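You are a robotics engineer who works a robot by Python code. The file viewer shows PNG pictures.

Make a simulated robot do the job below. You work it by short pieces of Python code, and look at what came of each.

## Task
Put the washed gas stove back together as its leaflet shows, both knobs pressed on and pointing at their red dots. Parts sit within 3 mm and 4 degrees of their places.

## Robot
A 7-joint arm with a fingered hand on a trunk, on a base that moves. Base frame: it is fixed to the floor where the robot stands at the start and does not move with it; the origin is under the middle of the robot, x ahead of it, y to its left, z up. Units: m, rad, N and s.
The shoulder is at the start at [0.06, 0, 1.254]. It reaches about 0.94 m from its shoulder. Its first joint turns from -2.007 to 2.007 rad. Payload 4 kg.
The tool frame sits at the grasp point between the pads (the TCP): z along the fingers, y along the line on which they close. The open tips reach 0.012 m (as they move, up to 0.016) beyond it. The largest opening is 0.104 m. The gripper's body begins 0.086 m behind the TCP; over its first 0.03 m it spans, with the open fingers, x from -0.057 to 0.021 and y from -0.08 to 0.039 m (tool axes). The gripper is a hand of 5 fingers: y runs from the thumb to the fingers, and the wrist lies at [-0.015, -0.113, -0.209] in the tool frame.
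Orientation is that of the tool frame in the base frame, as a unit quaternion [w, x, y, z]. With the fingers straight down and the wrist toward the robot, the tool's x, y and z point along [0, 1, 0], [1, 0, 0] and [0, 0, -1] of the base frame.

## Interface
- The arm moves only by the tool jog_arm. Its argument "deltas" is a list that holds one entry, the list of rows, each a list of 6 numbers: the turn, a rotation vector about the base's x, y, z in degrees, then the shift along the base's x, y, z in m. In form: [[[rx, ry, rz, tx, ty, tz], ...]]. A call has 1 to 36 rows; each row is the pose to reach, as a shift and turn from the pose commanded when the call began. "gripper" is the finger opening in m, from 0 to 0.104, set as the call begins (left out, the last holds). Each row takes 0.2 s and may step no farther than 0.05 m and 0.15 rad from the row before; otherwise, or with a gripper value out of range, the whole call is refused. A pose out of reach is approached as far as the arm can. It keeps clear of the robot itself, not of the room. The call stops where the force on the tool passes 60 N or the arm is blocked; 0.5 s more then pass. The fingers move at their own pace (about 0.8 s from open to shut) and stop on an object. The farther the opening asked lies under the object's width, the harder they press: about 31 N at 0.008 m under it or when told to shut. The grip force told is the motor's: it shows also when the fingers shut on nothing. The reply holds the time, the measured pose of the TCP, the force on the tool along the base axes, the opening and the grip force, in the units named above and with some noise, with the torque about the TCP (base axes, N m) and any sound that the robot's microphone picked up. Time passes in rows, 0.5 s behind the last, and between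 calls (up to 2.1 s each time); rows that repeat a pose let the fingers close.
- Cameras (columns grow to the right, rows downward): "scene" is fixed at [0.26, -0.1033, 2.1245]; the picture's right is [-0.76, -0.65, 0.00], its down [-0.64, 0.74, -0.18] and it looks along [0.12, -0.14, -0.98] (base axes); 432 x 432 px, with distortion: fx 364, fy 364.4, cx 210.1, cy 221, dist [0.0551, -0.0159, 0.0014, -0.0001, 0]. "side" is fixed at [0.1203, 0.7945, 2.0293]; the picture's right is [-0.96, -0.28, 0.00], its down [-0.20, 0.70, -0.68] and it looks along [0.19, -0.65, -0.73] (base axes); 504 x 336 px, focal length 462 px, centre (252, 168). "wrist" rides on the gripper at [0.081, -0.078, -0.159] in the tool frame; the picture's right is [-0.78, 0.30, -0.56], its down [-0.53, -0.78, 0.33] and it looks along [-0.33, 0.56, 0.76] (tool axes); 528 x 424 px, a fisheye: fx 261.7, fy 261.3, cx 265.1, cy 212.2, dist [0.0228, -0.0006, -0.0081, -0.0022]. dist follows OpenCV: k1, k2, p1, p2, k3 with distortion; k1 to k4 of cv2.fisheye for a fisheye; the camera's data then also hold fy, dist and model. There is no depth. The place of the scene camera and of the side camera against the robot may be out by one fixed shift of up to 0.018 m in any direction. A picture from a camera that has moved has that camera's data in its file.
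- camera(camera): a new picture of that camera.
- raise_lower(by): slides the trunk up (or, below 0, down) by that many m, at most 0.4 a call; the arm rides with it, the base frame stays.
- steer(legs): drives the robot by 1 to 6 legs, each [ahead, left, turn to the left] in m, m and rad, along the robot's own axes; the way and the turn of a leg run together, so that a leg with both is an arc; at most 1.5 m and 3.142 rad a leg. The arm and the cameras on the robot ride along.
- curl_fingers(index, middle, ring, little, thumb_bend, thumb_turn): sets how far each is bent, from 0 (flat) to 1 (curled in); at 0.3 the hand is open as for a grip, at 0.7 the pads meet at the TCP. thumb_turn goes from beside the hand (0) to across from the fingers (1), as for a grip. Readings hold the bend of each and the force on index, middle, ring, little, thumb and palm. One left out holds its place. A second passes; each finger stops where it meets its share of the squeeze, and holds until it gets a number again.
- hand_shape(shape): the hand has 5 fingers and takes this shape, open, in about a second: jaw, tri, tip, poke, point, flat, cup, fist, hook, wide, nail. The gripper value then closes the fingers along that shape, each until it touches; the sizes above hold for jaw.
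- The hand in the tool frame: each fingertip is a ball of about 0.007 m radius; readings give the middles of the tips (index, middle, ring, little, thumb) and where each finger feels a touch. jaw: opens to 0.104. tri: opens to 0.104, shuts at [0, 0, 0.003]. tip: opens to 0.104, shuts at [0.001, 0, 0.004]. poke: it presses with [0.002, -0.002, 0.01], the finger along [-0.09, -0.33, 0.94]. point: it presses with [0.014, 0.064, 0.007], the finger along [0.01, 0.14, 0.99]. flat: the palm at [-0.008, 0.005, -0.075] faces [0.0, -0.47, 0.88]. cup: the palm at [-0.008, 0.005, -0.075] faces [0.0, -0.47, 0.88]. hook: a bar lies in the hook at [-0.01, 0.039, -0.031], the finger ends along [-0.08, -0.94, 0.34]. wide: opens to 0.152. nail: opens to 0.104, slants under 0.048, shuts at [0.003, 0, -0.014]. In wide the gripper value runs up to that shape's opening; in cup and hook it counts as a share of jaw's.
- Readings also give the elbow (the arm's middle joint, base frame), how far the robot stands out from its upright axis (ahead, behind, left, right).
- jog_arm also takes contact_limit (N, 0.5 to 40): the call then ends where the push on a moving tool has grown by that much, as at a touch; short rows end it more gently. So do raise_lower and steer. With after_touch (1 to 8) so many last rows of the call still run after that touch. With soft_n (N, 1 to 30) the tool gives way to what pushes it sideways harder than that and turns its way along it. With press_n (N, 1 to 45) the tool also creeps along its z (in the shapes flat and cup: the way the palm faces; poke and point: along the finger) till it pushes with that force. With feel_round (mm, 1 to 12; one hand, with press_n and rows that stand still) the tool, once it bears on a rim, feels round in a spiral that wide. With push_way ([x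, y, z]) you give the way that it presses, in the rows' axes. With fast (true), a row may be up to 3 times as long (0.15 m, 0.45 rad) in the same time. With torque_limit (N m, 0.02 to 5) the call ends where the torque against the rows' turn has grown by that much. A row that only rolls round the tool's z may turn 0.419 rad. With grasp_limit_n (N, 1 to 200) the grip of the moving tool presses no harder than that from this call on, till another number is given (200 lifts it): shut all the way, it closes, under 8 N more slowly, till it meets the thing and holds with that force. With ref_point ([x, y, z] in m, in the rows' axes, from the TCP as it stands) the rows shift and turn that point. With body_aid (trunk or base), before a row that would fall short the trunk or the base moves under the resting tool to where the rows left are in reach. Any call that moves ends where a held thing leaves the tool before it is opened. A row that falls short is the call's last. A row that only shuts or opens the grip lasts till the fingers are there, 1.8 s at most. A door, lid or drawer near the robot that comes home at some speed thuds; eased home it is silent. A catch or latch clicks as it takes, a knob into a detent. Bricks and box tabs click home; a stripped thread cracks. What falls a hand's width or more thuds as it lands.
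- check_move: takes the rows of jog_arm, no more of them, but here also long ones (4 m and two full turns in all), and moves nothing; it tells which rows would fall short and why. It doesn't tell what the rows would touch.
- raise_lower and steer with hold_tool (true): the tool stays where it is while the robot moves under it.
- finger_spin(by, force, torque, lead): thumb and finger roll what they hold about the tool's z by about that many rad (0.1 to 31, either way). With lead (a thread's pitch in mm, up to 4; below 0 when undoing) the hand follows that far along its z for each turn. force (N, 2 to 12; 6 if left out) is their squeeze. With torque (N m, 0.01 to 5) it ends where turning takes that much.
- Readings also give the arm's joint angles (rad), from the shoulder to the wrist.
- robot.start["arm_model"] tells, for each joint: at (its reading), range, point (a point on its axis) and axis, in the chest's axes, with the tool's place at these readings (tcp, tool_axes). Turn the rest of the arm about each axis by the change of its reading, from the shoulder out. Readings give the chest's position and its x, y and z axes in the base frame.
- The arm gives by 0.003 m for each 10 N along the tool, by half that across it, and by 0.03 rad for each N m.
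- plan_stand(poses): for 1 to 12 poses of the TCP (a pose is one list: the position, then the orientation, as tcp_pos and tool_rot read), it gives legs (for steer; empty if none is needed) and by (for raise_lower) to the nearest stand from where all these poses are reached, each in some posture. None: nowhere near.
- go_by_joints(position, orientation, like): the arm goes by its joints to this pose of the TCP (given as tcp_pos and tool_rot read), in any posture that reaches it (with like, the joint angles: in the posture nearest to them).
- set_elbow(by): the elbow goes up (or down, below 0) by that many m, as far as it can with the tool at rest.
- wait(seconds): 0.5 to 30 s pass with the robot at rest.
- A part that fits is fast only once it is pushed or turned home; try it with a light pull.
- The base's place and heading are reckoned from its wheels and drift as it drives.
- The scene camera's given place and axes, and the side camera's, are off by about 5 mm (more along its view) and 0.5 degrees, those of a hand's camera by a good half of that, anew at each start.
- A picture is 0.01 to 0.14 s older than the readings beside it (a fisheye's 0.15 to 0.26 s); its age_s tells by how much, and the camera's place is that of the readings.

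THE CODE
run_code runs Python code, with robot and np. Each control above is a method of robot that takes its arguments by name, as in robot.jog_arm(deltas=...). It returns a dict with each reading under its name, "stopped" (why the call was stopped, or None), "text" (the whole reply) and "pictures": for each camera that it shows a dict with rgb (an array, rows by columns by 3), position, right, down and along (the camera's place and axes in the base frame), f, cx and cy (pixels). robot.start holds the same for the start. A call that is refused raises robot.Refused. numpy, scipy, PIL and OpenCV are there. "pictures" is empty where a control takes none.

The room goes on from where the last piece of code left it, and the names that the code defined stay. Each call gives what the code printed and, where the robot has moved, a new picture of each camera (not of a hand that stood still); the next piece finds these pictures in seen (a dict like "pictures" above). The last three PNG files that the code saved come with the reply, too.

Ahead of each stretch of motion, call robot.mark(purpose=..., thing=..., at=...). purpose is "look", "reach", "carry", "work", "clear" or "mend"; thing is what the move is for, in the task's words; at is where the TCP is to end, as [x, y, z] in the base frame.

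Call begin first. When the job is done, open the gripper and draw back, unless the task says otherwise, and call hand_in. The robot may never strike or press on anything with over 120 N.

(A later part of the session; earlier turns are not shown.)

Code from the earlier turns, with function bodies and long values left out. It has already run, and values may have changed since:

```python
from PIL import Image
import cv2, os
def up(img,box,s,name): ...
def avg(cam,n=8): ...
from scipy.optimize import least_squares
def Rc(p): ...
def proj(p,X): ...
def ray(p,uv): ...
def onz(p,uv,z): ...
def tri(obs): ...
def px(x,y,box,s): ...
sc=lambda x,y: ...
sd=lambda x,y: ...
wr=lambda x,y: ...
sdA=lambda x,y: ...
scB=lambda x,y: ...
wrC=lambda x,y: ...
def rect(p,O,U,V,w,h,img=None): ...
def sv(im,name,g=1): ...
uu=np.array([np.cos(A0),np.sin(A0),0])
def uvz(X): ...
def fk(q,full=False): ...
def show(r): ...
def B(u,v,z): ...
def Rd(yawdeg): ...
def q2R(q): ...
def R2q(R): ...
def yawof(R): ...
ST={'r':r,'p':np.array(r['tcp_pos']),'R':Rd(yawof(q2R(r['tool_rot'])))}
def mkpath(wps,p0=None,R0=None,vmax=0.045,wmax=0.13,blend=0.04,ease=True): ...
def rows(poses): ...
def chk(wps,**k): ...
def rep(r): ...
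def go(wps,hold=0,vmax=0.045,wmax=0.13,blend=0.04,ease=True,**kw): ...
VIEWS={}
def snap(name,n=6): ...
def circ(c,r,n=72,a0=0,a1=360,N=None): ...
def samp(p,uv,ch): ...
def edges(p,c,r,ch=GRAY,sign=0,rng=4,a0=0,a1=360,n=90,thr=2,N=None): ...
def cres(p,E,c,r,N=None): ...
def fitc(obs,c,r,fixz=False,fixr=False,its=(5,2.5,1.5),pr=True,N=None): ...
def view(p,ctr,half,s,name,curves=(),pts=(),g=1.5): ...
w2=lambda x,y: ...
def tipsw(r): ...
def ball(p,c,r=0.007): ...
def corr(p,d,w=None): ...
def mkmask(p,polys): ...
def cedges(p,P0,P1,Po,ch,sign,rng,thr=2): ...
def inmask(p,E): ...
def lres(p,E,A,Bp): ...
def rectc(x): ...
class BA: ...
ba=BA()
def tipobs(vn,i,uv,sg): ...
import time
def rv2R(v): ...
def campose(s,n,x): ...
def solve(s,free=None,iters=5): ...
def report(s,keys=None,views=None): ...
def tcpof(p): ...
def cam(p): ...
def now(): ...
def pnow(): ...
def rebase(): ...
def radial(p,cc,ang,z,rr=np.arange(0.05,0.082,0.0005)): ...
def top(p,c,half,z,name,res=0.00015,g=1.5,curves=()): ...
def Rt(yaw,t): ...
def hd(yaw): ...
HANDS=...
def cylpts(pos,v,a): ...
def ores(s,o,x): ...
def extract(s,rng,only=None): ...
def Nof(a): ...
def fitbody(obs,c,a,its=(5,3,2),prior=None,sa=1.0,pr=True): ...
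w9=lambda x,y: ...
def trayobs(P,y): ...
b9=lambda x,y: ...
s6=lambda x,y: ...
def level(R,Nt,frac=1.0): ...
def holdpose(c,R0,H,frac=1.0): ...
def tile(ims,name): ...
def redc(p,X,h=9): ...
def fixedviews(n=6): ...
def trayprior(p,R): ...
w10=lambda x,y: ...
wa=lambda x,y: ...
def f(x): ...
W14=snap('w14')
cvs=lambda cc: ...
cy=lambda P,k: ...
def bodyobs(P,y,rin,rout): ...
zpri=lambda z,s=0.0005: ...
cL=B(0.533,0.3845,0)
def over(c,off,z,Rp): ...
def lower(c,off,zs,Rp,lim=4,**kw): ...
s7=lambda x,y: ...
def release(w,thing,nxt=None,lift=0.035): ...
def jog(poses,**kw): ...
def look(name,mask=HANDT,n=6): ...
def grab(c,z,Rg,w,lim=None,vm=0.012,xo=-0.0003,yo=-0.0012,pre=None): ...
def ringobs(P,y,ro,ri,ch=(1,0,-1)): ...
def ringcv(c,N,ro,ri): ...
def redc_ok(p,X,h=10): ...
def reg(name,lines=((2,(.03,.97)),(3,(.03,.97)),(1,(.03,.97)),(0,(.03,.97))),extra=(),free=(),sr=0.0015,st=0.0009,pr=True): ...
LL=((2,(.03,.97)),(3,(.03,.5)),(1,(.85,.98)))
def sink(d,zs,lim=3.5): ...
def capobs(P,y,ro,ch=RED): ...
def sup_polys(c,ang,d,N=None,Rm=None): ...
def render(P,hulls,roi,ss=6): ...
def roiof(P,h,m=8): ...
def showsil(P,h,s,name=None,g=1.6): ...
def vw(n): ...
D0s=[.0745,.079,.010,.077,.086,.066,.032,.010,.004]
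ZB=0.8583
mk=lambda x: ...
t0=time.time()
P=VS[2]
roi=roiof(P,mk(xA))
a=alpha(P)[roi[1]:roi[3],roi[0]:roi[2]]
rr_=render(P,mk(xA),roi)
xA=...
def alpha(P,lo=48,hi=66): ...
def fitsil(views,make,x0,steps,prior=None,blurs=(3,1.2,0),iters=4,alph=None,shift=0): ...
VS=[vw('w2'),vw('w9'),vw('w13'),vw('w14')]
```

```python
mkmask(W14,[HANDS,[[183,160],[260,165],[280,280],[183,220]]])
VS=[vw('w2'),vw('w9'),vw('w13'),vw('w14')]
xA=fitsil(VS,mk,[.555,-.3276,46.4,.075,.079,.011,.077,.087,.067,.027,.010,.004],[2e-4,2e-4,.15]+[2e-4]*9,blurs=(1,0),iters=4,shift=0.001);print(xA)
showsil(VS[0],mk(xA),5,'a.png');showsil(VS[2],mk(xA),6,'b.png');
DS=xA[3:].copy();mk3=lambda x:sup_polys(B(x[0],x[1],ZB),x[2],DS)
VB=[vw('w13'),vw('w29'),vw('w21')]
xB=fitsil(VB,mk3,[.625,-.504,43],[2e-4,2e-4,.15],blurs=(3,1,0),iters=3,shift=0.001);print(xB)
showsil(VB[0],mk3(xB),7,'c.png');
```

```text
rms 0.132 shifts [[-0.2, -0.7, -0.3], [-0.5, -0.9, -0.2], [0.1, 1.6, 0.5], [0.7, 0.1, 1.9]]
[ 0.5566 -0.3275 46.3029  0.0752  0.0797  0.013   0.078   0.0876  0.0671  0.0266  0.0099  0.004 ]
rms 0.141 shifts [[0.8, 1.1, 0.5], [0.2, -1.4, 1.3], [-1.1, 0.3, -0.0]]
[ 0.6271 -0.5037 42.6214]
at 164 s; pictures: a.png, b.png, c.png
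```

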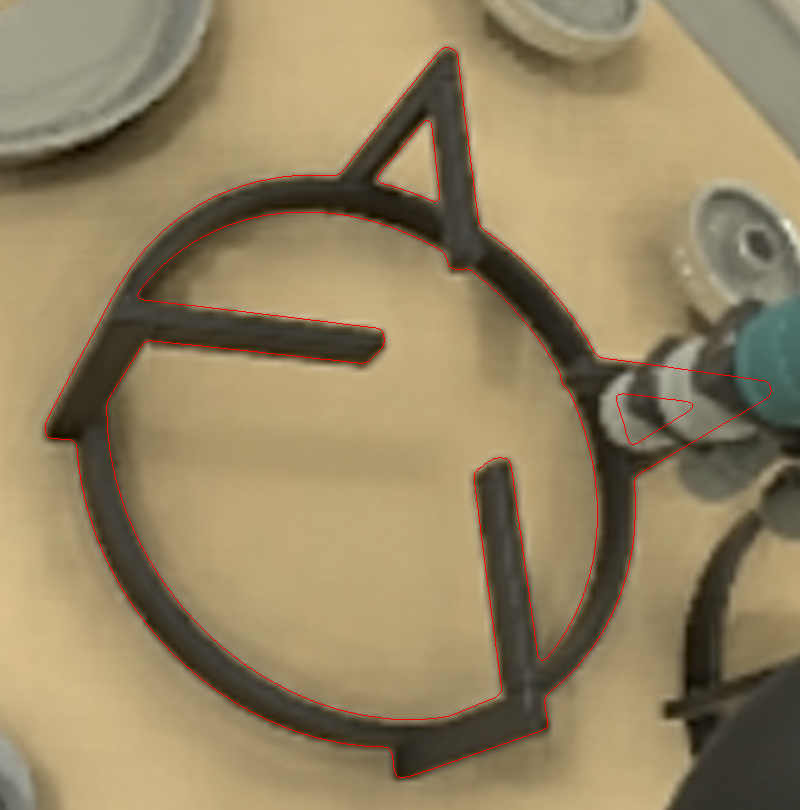

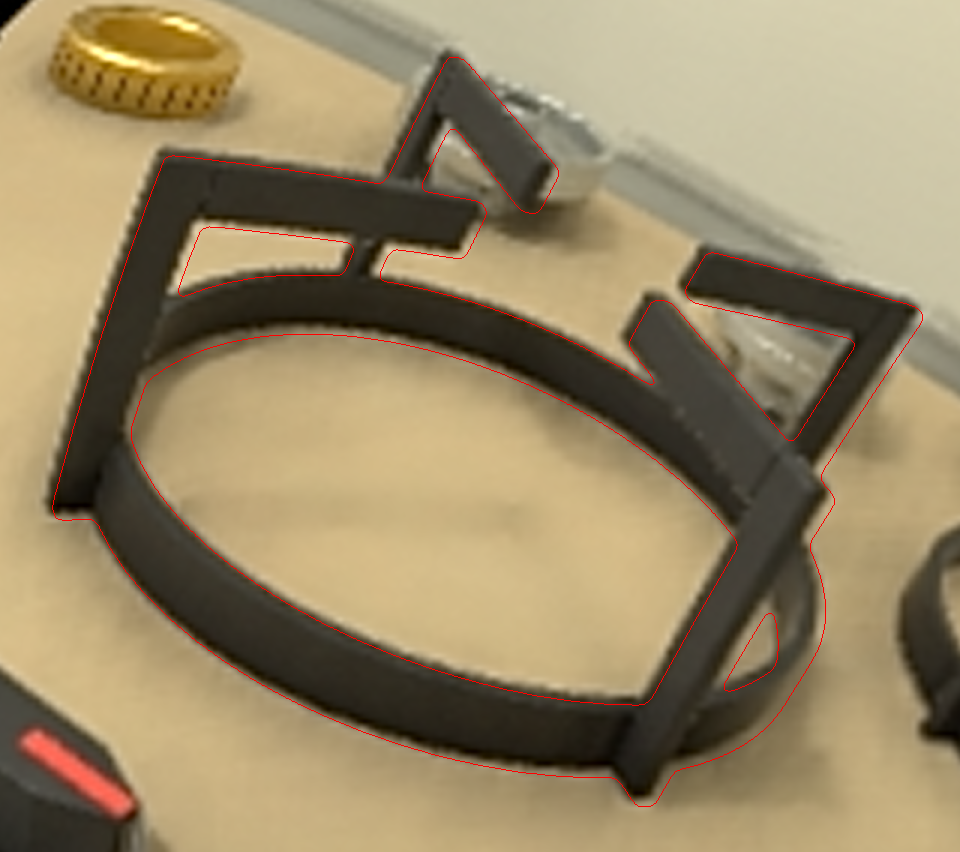

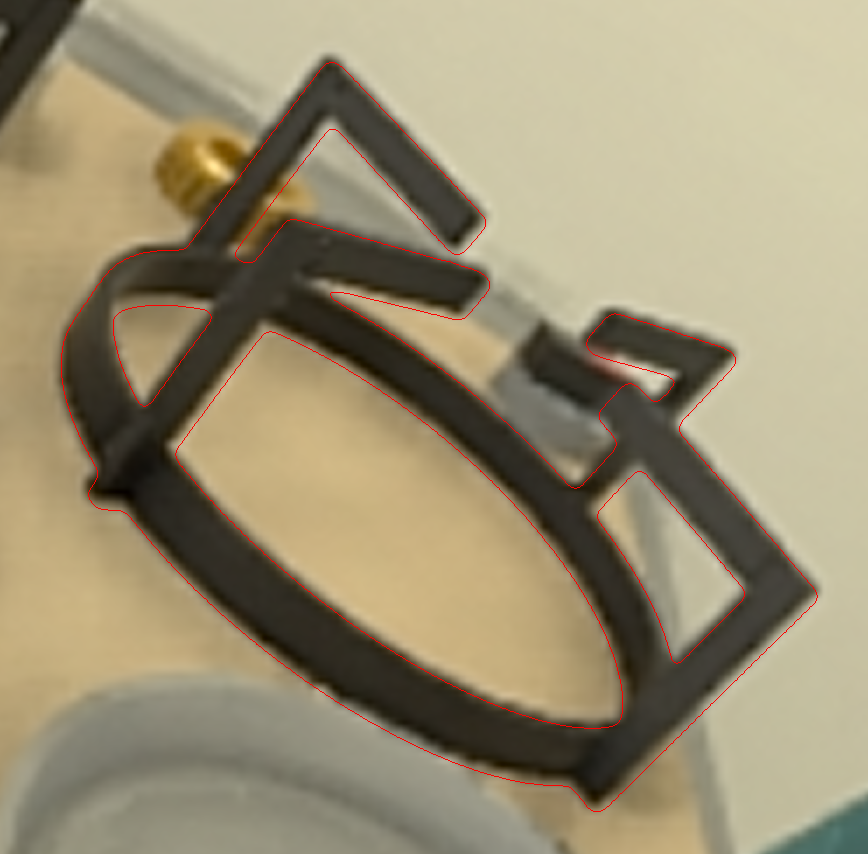

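```python
def suppose(c,ang_yaw,z,tilt=6,rp=0.0415):
    R=Rt(ang_yaw,tilt);return c*[1,1,0]-R[:,0]*rp+[0,0,z]-R@np.array([0,0.0002,0.003]),R
sA=B(xA[0],xA[1],0);pg,Rg=suppose(sA,xA[2],0.9204)
robot.mark(purpose='reach',thing='pan support',at=pg.tolist())
wps=[(B(0.54,0.05,1.035),Rt(38,2)),(pg+B(-0.003,0.035,0.07),Rg),(pg+[0,0,0.026],Rg)]
chk(wps+[(pg,Rg)])
r=go(wps,blend=0.04,gripper=0.026,hold=3);print(r['fingertips'])
P,p,R=look('w43',HANDS)
xA2=fitsil([P],mk3,xA[:3],[2e-4,2e-4,.15],blurs=(2,0),iters=3);print(xA2)
showsil(P,mk3(xA2),4.5,'a.png');
```

```text
every row is in reach
fingertips at the last pose, as now bent (base frame): [[0.435, -0.531, 0.922], [0.442, -0.547, 0.922], [0.403, -0.582, 0.977], [0.407, -0.593, 0.983], [0.372, -0.568, 0.916]]
t 167.5 stop: None | uvz [ 0.5849 -0.3572  0.9491] yaw 46.1 tilt [4.17 4.22] err mm [-1.4 -0.6 -0.3]
   F [ 0.4 -0.2 -0.2] T [-0.02  0.   -0.01] w 0.0249 gf 0.1 ff [0.0, 0.0, 0.0, 0.1, 0.1, 0.0] q [1.154, 1.396, 1.03, 1.445, -0.475, 0.586, -1.232]
   >> mean force: [-0.06, -0.2, -0.21]
   >> joints allow a turn about the tool's z of: [1.571, -2.269]
[[0.009, 0.0202, 0.0047], [-0.0092, 0.0199, 0.0043], [-0.0256, -0.008, -0.0551], [-0.0361, -0.0079, -0.0618], [0.0006, -0.0213, 0.0027]]
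view w43 cmd-meas mm [ 1.1  0.8 -0.8]
rms 0.245 shifts 
[ 0.5568 -0.3266 46.3051]
at 168 s; pictures: scene, wrist, side, a.png
```

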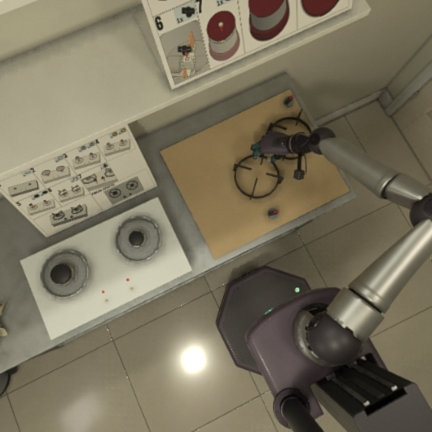

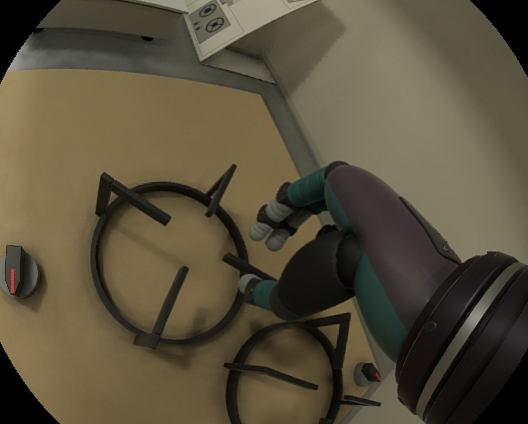

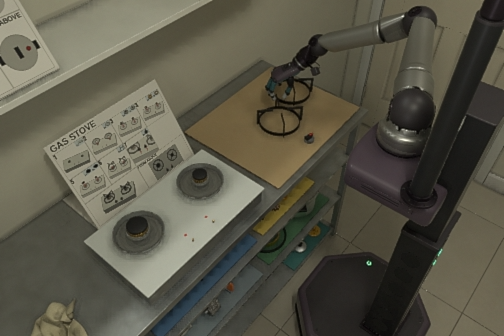

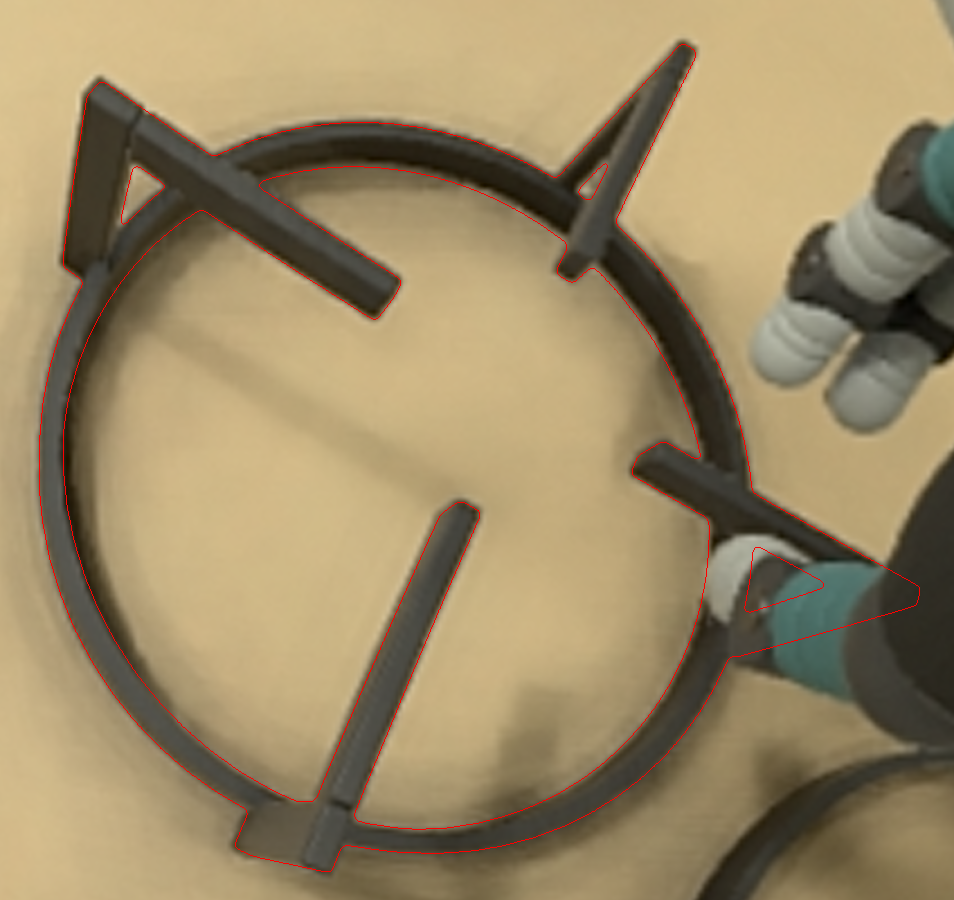

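```python
pg,Rg=suppose(B(xA2[0],xA2[1],0),xA2[2],0.9204)
r=go([(pg+[0,0,0.014],Rg),(pg,Rg)],vmax=0.01,blend=0.005)
assert r['stopped'] is None and max(r['finger forces'])<1.5
r=jog([(pg,Rg)]*4,gripper=0.0,grasp_limit_n=200);print(r['fingertips'])
assert min(r['finger forces'][i] for i in(0,1,4))>5
robot.mark(purpose='carry',thing='pan support',at=B(0.561,0.354,1.001).tolist())
r=go([(pg+[0,0,0.075],Rg)],vmax=0.018,hold=3);print(r['fingertips'])
P,p,R=look('w44',HANDS)
def mk6(x):
    N=Nof(x[4:6]);return sup_polys(B(*x[:3])-0.062*N,x[3],DS,N)   # x[:3]: axis point at the arms' mid height
c0=p+R@np.array([0.0415,0.0002,0.003])
def supfit(P,c0,ang,a=(0,0),blurs=(5,2,0),al=None):
    x=fitsil([P],mk6,[*uvz(c0)[0],ang,*a],[2e-4,2e-4,2e-4,.15,.002,.002],blurs=blurs,iters=4,alph=al)
    N=Nof(x[4:6]);print('top',x[:3],'ang %.2f'%x[3],'lean',np.degrees(x[4:6]),'foot',uvz(B(*x[:3])-0.062*N)[0]);return x
xh=supfit(P,c0,xA2[2])
showsil(P,mk6(xh),4.5,'a.png');
```

```text
t 168.7 stop: None | uvz [ 0.5875 -0.3549  0.9233] yaw 46.1 tilt [4.17 4.22] err mm [ 1.1  0.8 -0.1]
   F [ 0.6  0.2 -0.5] T [-0.03  0.02  0.  ] w 0.0249 gf 0.0 ff [0.0, 0.1, 0.0, 0.0, 0.0, 0.1] q [1.136, 1.449, 1.007, 1.417, -0.487, 0.562, -1.257]
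   >> joints allow a turn about the tool's z of: [1.745, -2.269]
t 170.8 stop: None | uvz [ 0.5872 -0.3545  0.9228] yaw 46.1 tilt [4.17 4.22] err mm [ 0.7  1.1 -0.6]
   F [-0.8  0.8 -0.2] T [ 0.04 -0.02  0.  ] w 0.0 gf 31.2 ff [16.5, 12.5, 0.0, 0.0, 28.7, 0.0] q [1.136, 1.45, 1.007, 1.417, -0.487, 0.562, -1.258]
   >> mean force: [-0.16, 0.07, 0.25]
   >> touch: [[0.0086, 0.0009, 0.0041], [-0.0094, 0.0016, 0.0032], -, -, [0.0003, -0.0026, 0.0035]]
   >> joints allow a turn about the tool's z of: [1.745, -2.269]
[[0.0096, 0.0048, 0.0039], [-0.0093, 0.0056, 0.0035], [-0.0248, -0.0072, -0.0625], [-0.0356, -0.007, -0.0677], [-0.0006, -0.0072, 0.0019]]
t 172.7 stop: None | uvz [ 0.5858 -0.3542  0.9965] yaw 46.2 tilt [4.25 4.67] err mm [-0.6  1.5 -1.9]
   F [-0.5 -0.3 -2.4] T [-0.09 -0.08  0.  ] w 0.0 gf 31.1 ff [14.8, 13.8, 0.0, 0.0, 28.7, 0.0] q [1.169, 1.304, 1.066, 1.477, -0.433, 0.628, -1.194]
   >> mean force: [0.08, 0.22, -3.56]
   >> touch: [[0.0075, 0.0011, 0.0043], [-0.0088, 0.0018, 0.0017], -, -, [0.0, -0.0038, 0.0028]]
   >> joints allow a turn about the tool's z of: [4.538, -2.269]
[[0.0076, 0.0047, 0.0042], [-0.0093, 0.0056, 0.0035], [-0.0249, -0.0038, -0.0655], [-0.0372, -0.0054, -0.0717], [-0.0006, -0.0072, 0.0019]]
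view w44 cmd-meas mm [-0.8 -0.4 -0.3]
rms 0.206 shifts 
top [ 0.5572 -0.3292  0.9897] ang 46.90 lean [-8.1546  6.2899] foot [ 0.5659 -0.3359  0.9287]
at 173 s; pictures: scene, wrist, side, a.png
```

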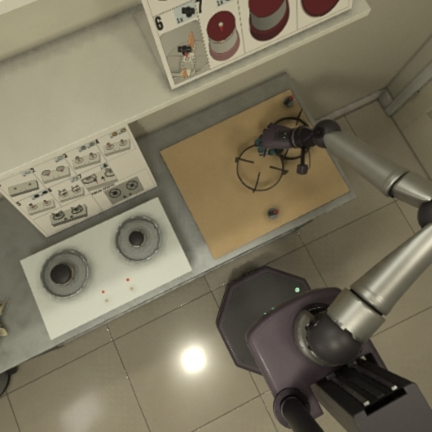

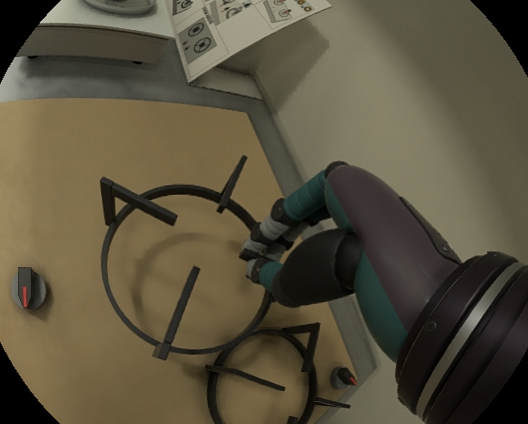

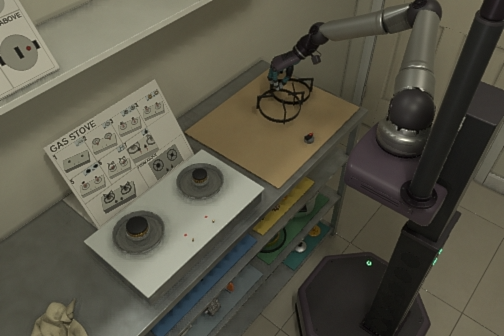

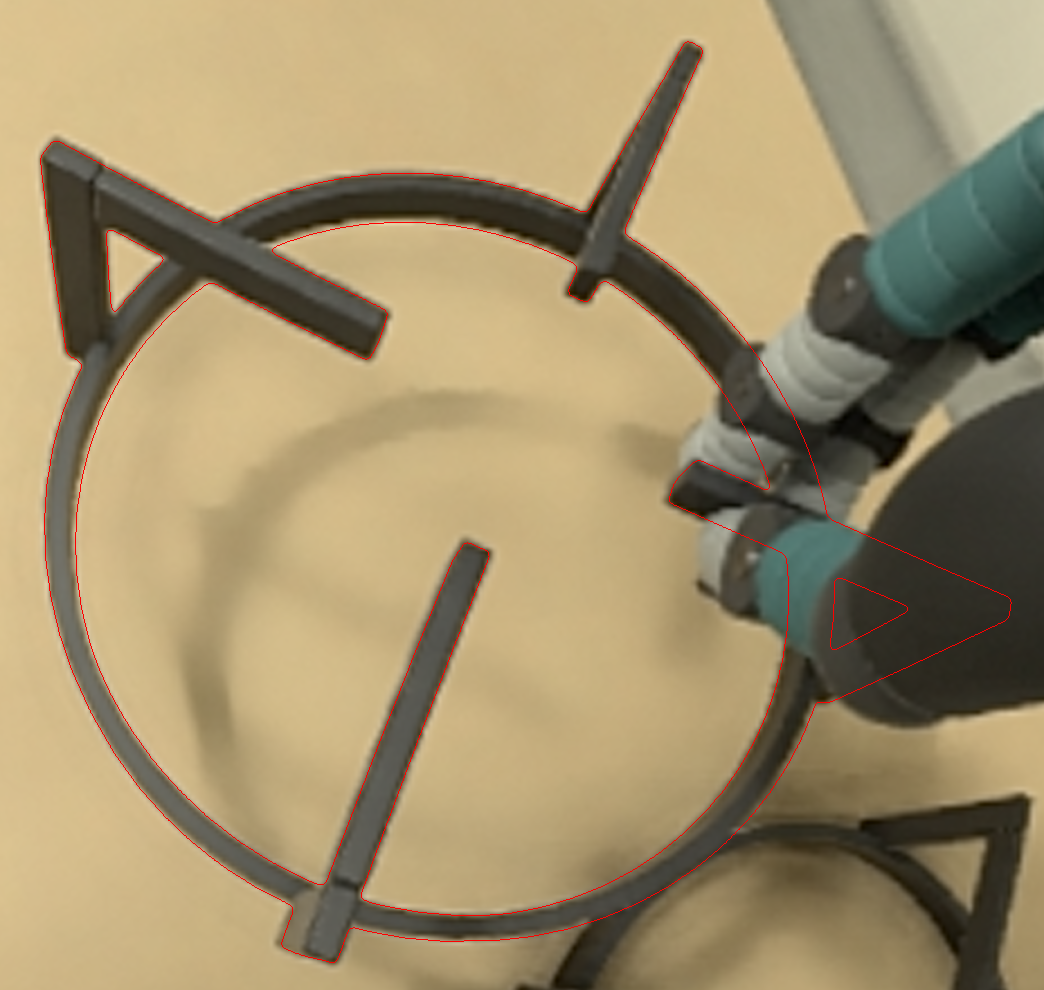

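```python
HS=(R.T@(B(*xh[:3])-p),R.T@Nof(xh[4:6]));print(HS)
R1=level(ST['R'],HS[1],0.5)
r=go([(ST['p']+B(0.0,0.19,0.02),R1)],vmax=0.03,hold=2);print(r['fingertips'])
P,p,R=look('w45',HANDS)
xh=supfit(P,p+R@HS[0],xh[3],uvz(R@HS[1])[0][:2])
HS=(R.T@(B(*xh[:3])-p),R.T@Nof(xh[4:6]));print(HS)
```

```text
(array([ 0.0396, -0.003 ,  0.0087]), array([ 0.1785,  0.0901, -0.9798]))
t 175.3 stop: None | uvz [ 0.5866 -0.1626  1.0169] yaw 45.7 tilt [0.38 7.5 ] err mm [-0.7  2.6 -1.7]
   F [ 1.  -0.4 -3.1] T [-0.11 -0.11 -0.01] w 0.0 gf 31.3 ff [15.9, 12.8, 0.0, 0.0, 28.6, 0.0] q [0.846, 1.112, 0.97, 1.696, -0.36, 0.346, -0.843]
   >> mean force: [0.28, 0.01, -3.57]
   >> touch: [[0.009, 0.0006, 0.0037], [-0.0108, 0.0017, 0.0021], -, -, [-0.0015, -0.0041, 0.0027]]
   >> joints allow a turn about the tool's z of: [4.189, -2.618]
[[0.0076, 0.0047, 0.0042], [-0.0102, 0.0064, 0.0036], [-0.0249, -0.0038, -0.0655], [-0.0372, -0.0054, -0.0717], [-0.0014, -0.0075, 0.0028]]
view w45 cmd-meas mm [ 0.8 -0.7  0.6]
rms 0.184 shifts 
top [ 0.5568 -0.1385  1.0111] ang 46.73 lean [-4.7359  4.2374] foot [ 0.5619 -0.143   0.9495]
(array([ 0.0387, -0.0027,  0.0101]), array([ 0.1957,  0.0915, -0.9764]))
at 175 s; pictures: scene, wrist, side
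```

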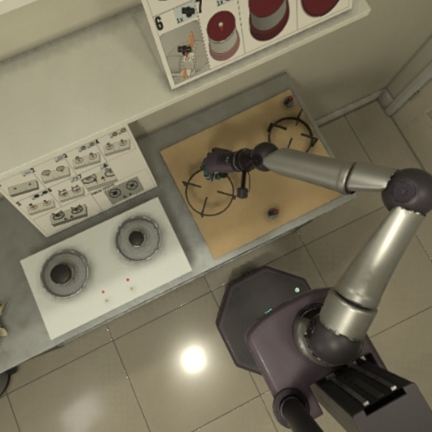

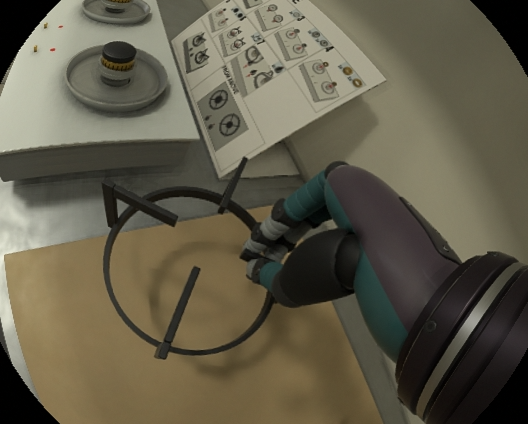

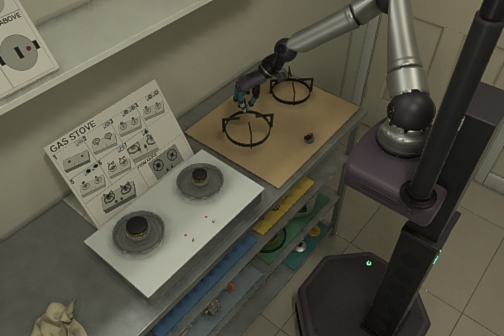

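```python
S1,D1=fixedviews()
a=view(S1,np.array([216,216]),(216,216),2,'s.png',g=1.3)
b=view(D1,np.array([252,168]),(252,168),2,'d.png',g=1.3)
W=snap('tmp',4);Image.fromarray(cv2.resize(np.clip(255*(W['f32']*1.5/255).clip(0,1)**.8,0,255).astype(np.uint8),None,fx=2,fy=2,interpolation=cv2.INTER_CUBIC)).save('w.png')
print(sorted(VIEWS.keys()))
```

```text
s.png origin (0, 0) scale 2
d.png origin (0, 0) scale 2
['tmp', 'w1', 'w10', 'w11', 'w12', 'w13', 'w14', 'w15', 'w16', 'w17', 'w18', 'w19', 'w2', 'w20', 'w21', 'w22', 'w23', 'w24', 'w25', 'w26', 'w27', 'w28', 'w29', 'w3', 'w30', 'w31', 'w32', 'w33', 'w34', 'w35', 'w36', 'w37', 'w38', 'w39', 'w4', 'w40', 'w41', 'w42', 'w43', 'w44', 'w45', 'w4b', 'w5', 'w6', 'w7', 'w8', 'w9']
at 175 s; pictures: s.png, d.png, w.png
```

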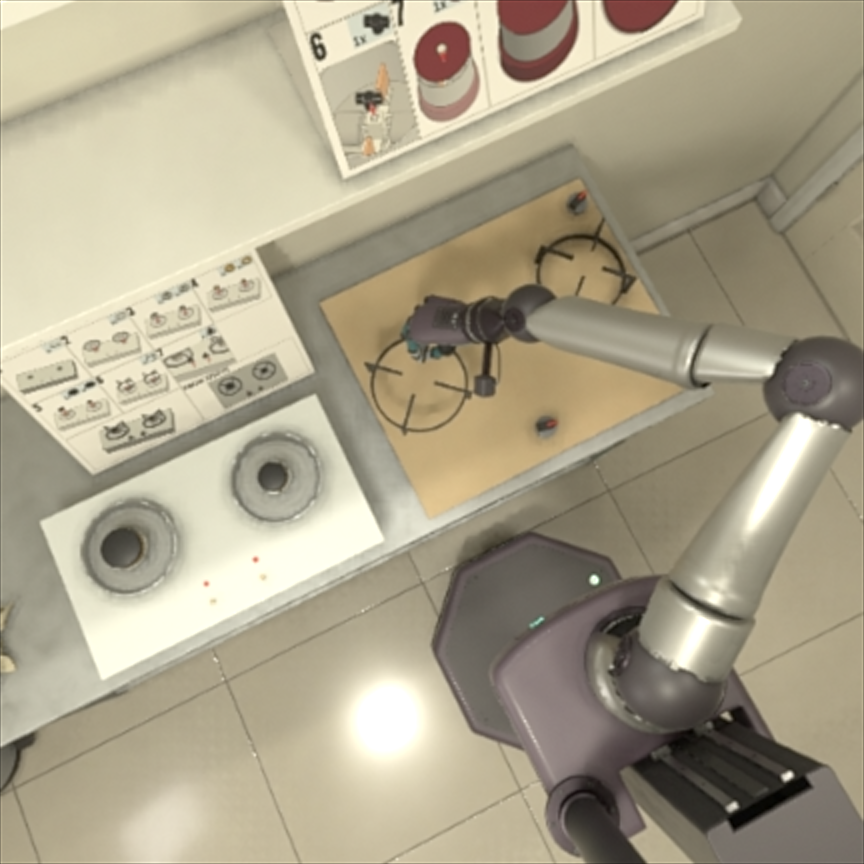

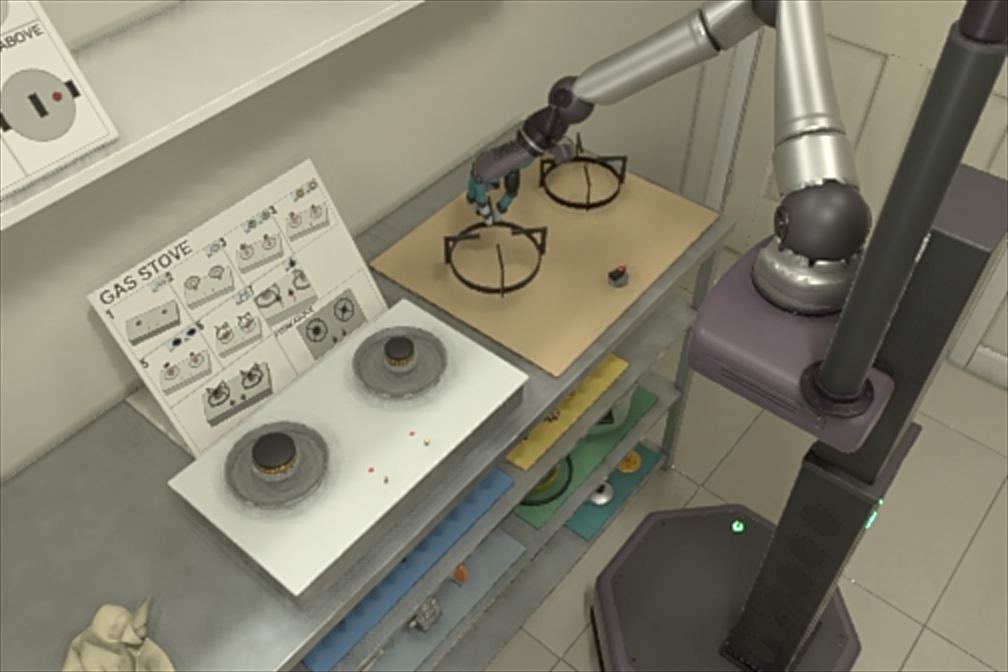

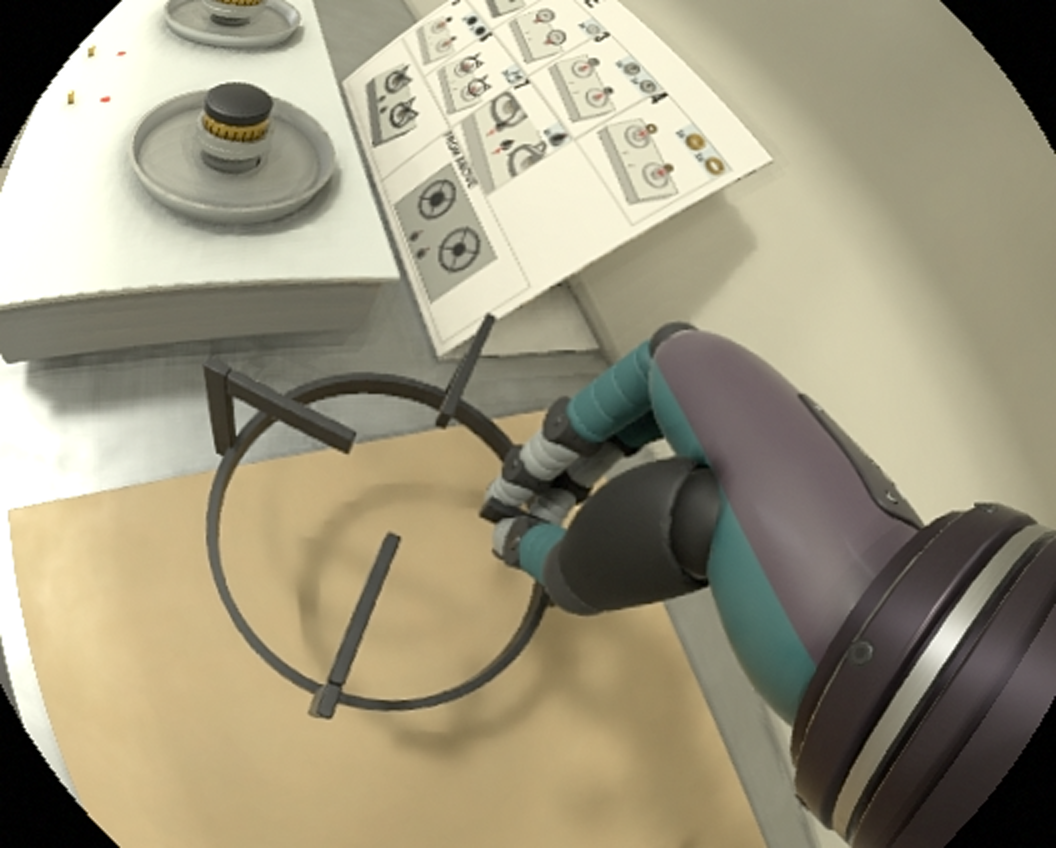

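```python
def supframe(ang,N):
    e3=np.asarray(N,float);e1=uu-e3*(uu@e3);e1/=np.linalg.norm(e1);e2=np.cross(e3,e1);b=np.radians(ang)
    er=np.cos(b)*e1+np.sin(b)*e2;return np.stack([er,np.cross(e3,er),e3],1)
def inhand(x,p,R): return (R.T@(B(*x[:3])-p), R.T@supframe(x[3],Nof(x[4:6])))
def suptarget(Hh,c,ang,a=(0,0)):
    R=supframe(ang,Nof(a))@Hh[1].T;return (np.asarray(c)-R@Hh[0],R)
def suppred(Hh,p,R):
    c=uvz(p+R@Hh[0])[0];F=R@Hh[1];n=uvz(F[:,2])[0];e=uvz(F[:,0])[0]
    return np.r_[c,np.degrees(np.arctan2(e[1],e[0])),n[0]/n[2],n[1]/n[2]]
p45,R45=tcpof(VIEWS['w45'])
HA=inhand(xh,p45,R45);print(HA[0],HA[1][:,2],suppred(HA,p45,R45))
cl=uvz(cL)[0];print(cl)
pT,RT=suptarget(HA,B(cl[0],cl[1],0.998+0.028),43.76)
print(uvz(pT),yawof(RT),np.degrees(uvz(RT[:,2])))
p1,_=suptarget(HA,B(0.55,-0.11,1.075),43.76)
p2,_=suptarget(HA,B(cl[0],cl[1],1.075),43.76)
wps=[(p1,RT),(p2,RT),(pT,RT)]
r=chk(wps,vmax=0.035,blend=0.025)
```

```text
[ 0.0387 -0.0027  0.0101] [ 0.1957  0.0915 -0.9764] [ 0.5568 -0.1385  1.0111 46.9088 -0.0827  0.074 ]
[0.533  0.3845 0.    ]
[[0.5616 0.3565 1.0285]] 42.01975289782121 [[ -3.7192  11.8077 -55.9424]]
every row is in reach
fingertips at the last pose, as now bent (base frame): [[0.658, 0.124, 1.025], [0.665, 0.107, 1.023], [0.66, 0.076, 1.085], [0.662, 0.063, 1.089], [0.649, 0.111, 1.024]]
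at 175 s; pictures: scene, wrist, side
```

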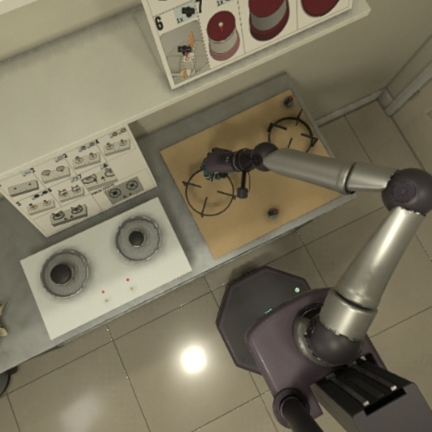

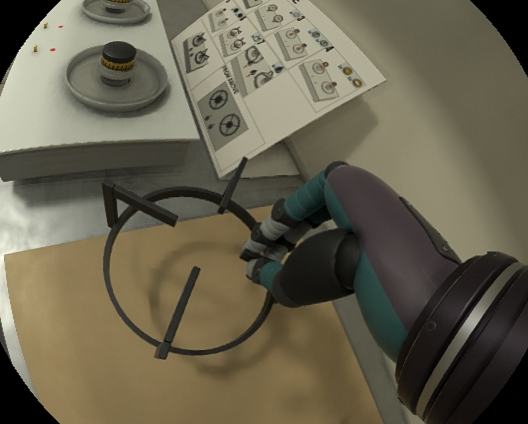

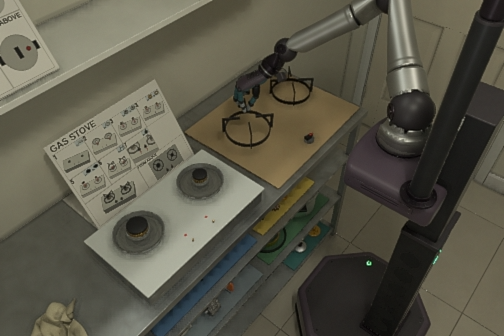

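```python
pT,RT=suptarget(HA,B(cl[0],cl[1],0.998+0.030),43.76)
wps=[(p1,RT),(p2,RT),(pT,RT)]
robot.mark(purpose='carry',thing='pan support',at=(pT-[0,0,0.03]).tolist())
r=go(wps,hold=4,vmax=0.033,blend=0.025)
P,p,R=look('w46',HANDS)
xp=suppred(HA,p,R);print(xp)
o=showsil(P,mk6(xp),4,'a.png')
view(P,np.array([264,212]),(264,212),2,'w.png');
```

```text
t 181.0 stop: None | uvz [0.5638 0.3567 1.0287] yaw 42.1 tilt [-3.7  11.78] err mm [ 2.2  0.2 -1.8]
   F [-0.2  0.1 -3.6] T [-0.12 -0.07 -0.01] w 0.0 gf 31.6 ff [15.9, 13.4, 0.0, 0.1, 29.2, 0.0] q [-0.641, 1.127, 0.267, 1.025, -0.113, 0.264, 0.079]
   >> mean force: [0.2, 0.03, -3.56]
   >> touch: [[0.0076, -0.0004, 0.0041], [-0.0063, 0.0026, 0.0022], -, -, [0.0, -0.0043, 0.0036]]
   >> joints allow a turn about the tool's z of: [1.222, -1.047]
view w46 cmd-meas mm [-1.9  1.8  1.4]
[ 0.5348  0.3826  1.0267 43.9452  0.0028  0.    ]
w.png origin (0, 0) scale 2
at 181 s; pictures: scene, wrist, side, a.png, w.png
```

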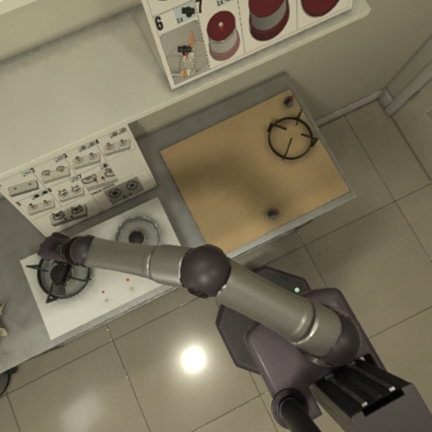

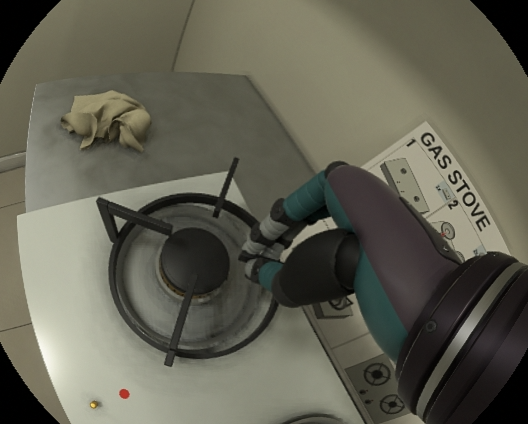

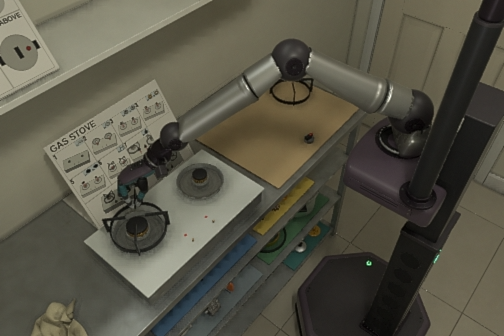

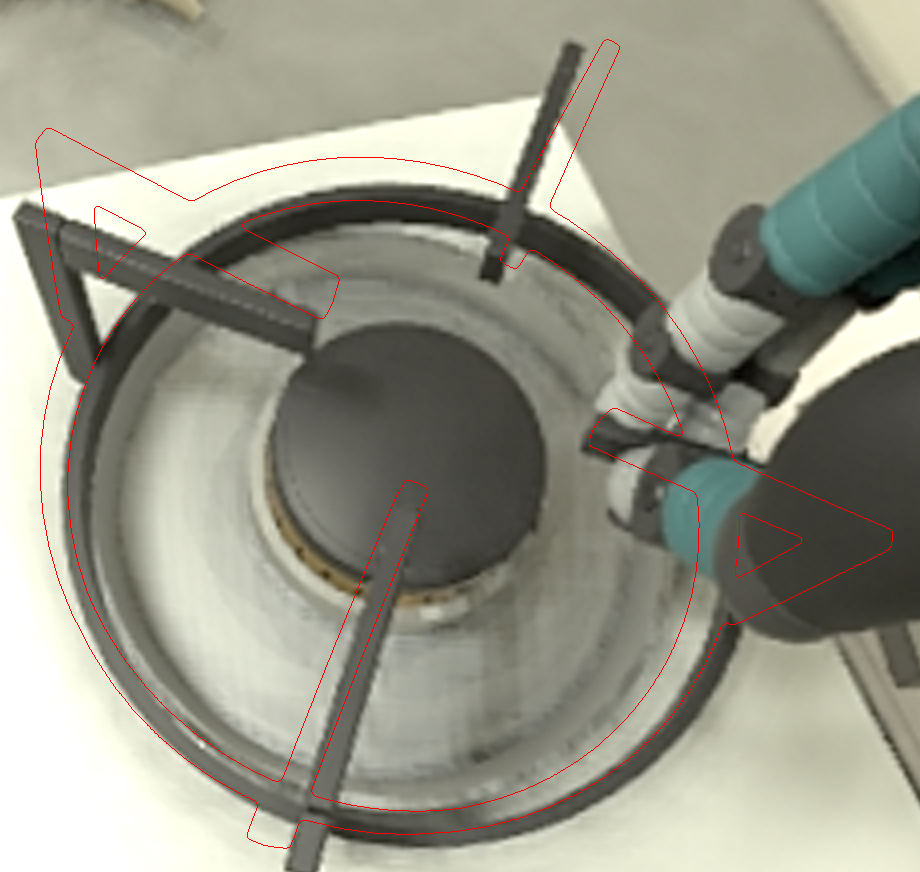

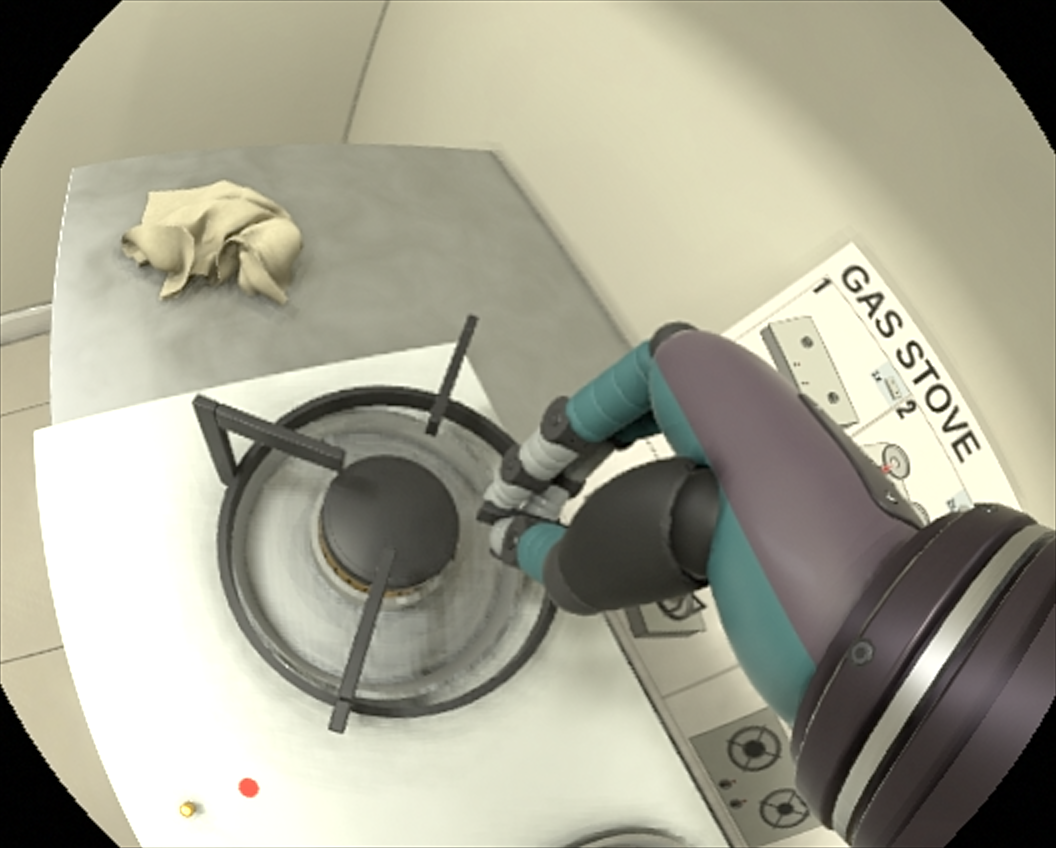

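```python
P=reg('w46',LL);P['mask']=VIEWS['w46']['mask'].copy()
g=P['f32'].mean(2)
for q in [(105,205),(115,225),(190,197),(112,280),(125,310),(200,353),(260,335),(180,330),(228,180),(200,260),(150,280),(130,270),(200,207),(230,330),(60,300),(260,160)]:
    print(q,np.round(P['f32'][q[1],q[0]]))
sh=ba.x['vw46'];print(sh)
```

```text
w46 dotL  3 0.59/0.59 | w46 stove 2 24 0.13/0.14 | w46 stove 3 19 -0.12/0.12 | w46 stove 1 22 -0.13/0.13 | 
vw46 [ 0.5  0.9 -0.1 -1.6  0.8  1. ] [1.3 1.3 1.2 0.4 0.5 0.3]
(105, 205) [44. 43. 38.]
(115, 225) [29. 29. 22.]
(190, 197) [19. 19. 15.]
(112, 280) [58. 58. 53.]
(125, 310) [105. 106.  97.]
(200, 353) [46. 46. 42.]
(260, 335) [106. 107.  95.]
(180, 330) [46. 46. 41.]
(228, 180) [35. 35. 30.]
(200, 260) [37. 36. 33.]
(150, 280) [119. 120. 109.]
(130, 270) [109. 109.  98.]
(200, 207) [70. 70. 62.]
(230, 330) [65. 65. 57.]
(60, 300) [198. 200. 180.]
(260, 160) [93. 93. 79.]
[ 0.0005  0.0009 -0.0001 -0.0016  0.0008  0.001 ]
at 181 s; pictures: none, as the robot has not moved
```

```python
def capmask(P,c,r,z0=0.965,z1=0.988):
    pts=np.concatenate([proj(P,circ(c*[1,1,0]+[0,0,z],r)) for z in(z0,z1)])
    m=P['mask'].copy();cv2.fillConvexPoly(m,cv2.convexHull(np.round(pts).astype(np.int32)),0);P['mask']=m
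P['mask']=VIEWS['w46']['mask'].copy();capmask(P,cL,0.036)
al2=lambda P:alpha(P,45,130)
x0=xp.copy()
x=supfit(P,B(*(x0[:3]+[-0.002,-0.004,-0.003])),x0[3]+6,(-0.06,0.06),blurs=(6,3,1.5,0),al=al2)
o=showsil(P,mk6(x),4,'a.png')
Image.fromarray((al2(P)*255*(0.5+0.5*P['mask'])).astype(np.uint8)[140:380,80:320]).resize((720,720)).save('b.png')
```

```text
rms 0.301 shifts 
top [0.534  0.3798 1.0241] ang 50.69 lean [-1.8853  2.2326] foot [0.536  0.3774 0.9622]
at 181 s; pictures: a.png, b.png
```

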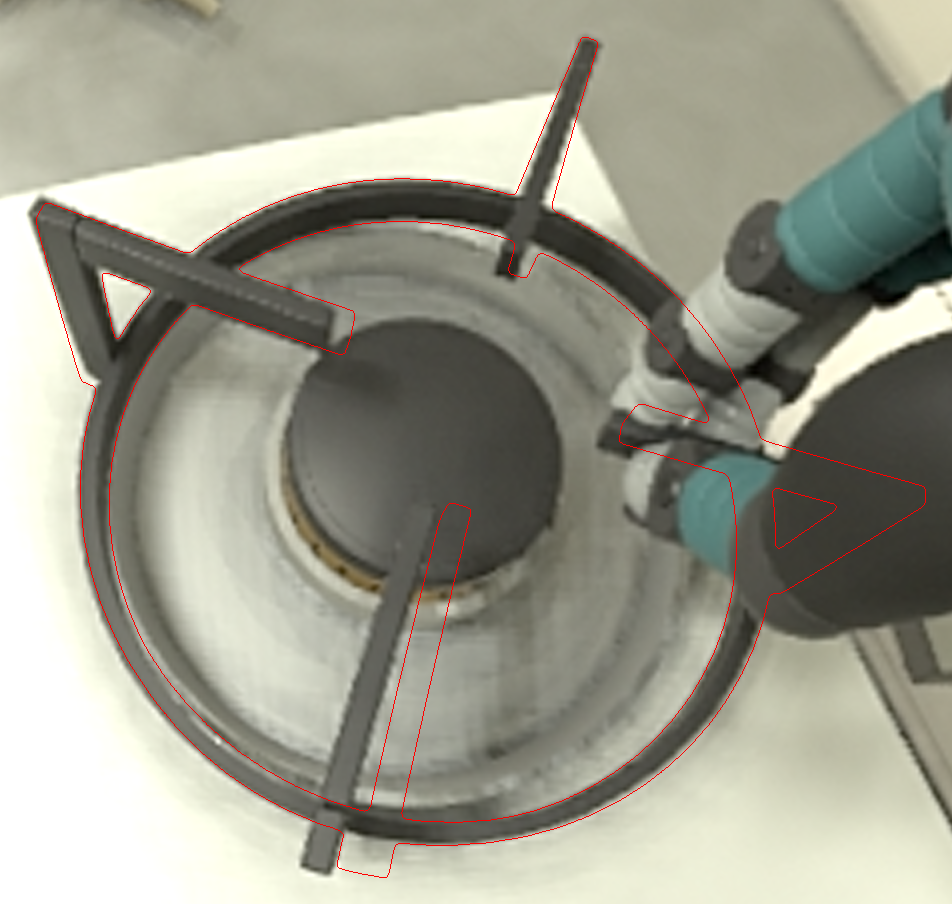

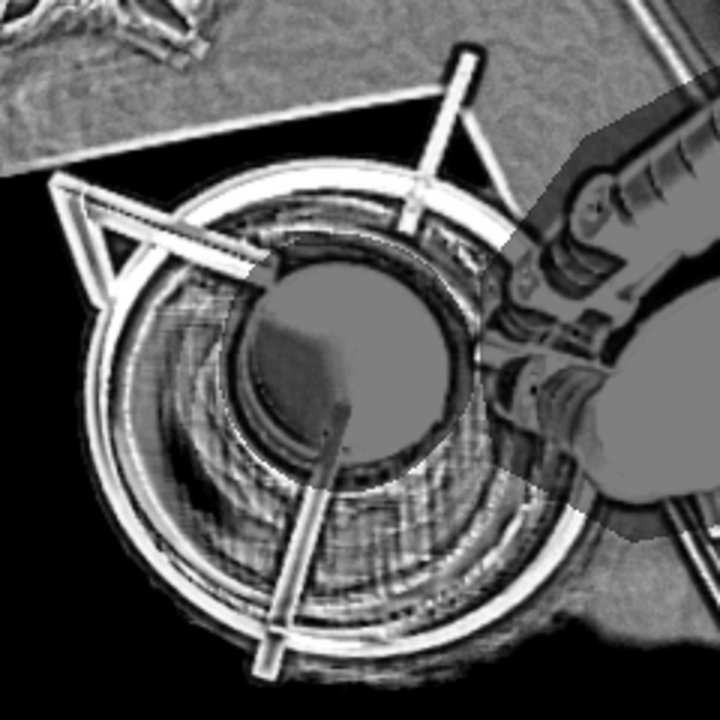

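```python
def suppts(x,L):
    N=Nof(x[4:6]);F=supframe(x[3],N);c=B(*x[:3])-0.062*N;out=[]
    for k,r_,z in L:
        b=k*np.pi/2;out.append(c+F@np.array([r_*np.cos(b),r_*np.sin(b),z]))
    return np.array(out)
L=[(1,.0876,.0671),(1,.0266,.0671),(2,.0876,.0671),(2,.0266,.0671),(0,.0876,.0671),(0,.0266,.0572),(1,.083,0)]
E=(np.array([[199,399],[342,456],[338,729],[388,550],[472,318],[431,432],[226,484]])+.5)/2-.5
s=least_squares(lambda x:(proj(P,suppts(x,L))-E).ravel(),xp,x_scale=[1e-3]*3+[1,.01,.01]);print(s.x,np.round(s.fun,1))
al2=lambda P:alpha(P,45,85)
x=supfit(P,B(*s.x[:3]),s.x[3],s.x[4:6],blurs=(1.5,0),al=al2)
o=showsil(P,mk6(x),4,'a.png')
```

```text
[ 0.5307  0.3815  1.0218 48.0594 -0.0623  0.0522] [-2.1 -0.3  0.5 -0.1 -0.3 -0.   1.6 -0.8 -0.1  0.1 -1.1  1.8  1.6 -0.7]
rms 0.239 shifts 
top [0.5304 0.3814 1.0233] ang 47.85 lean [-4.7678  3.2778] foot [0.5356 0.3779 0.9616]
at 181 s; pictures: a.png
```

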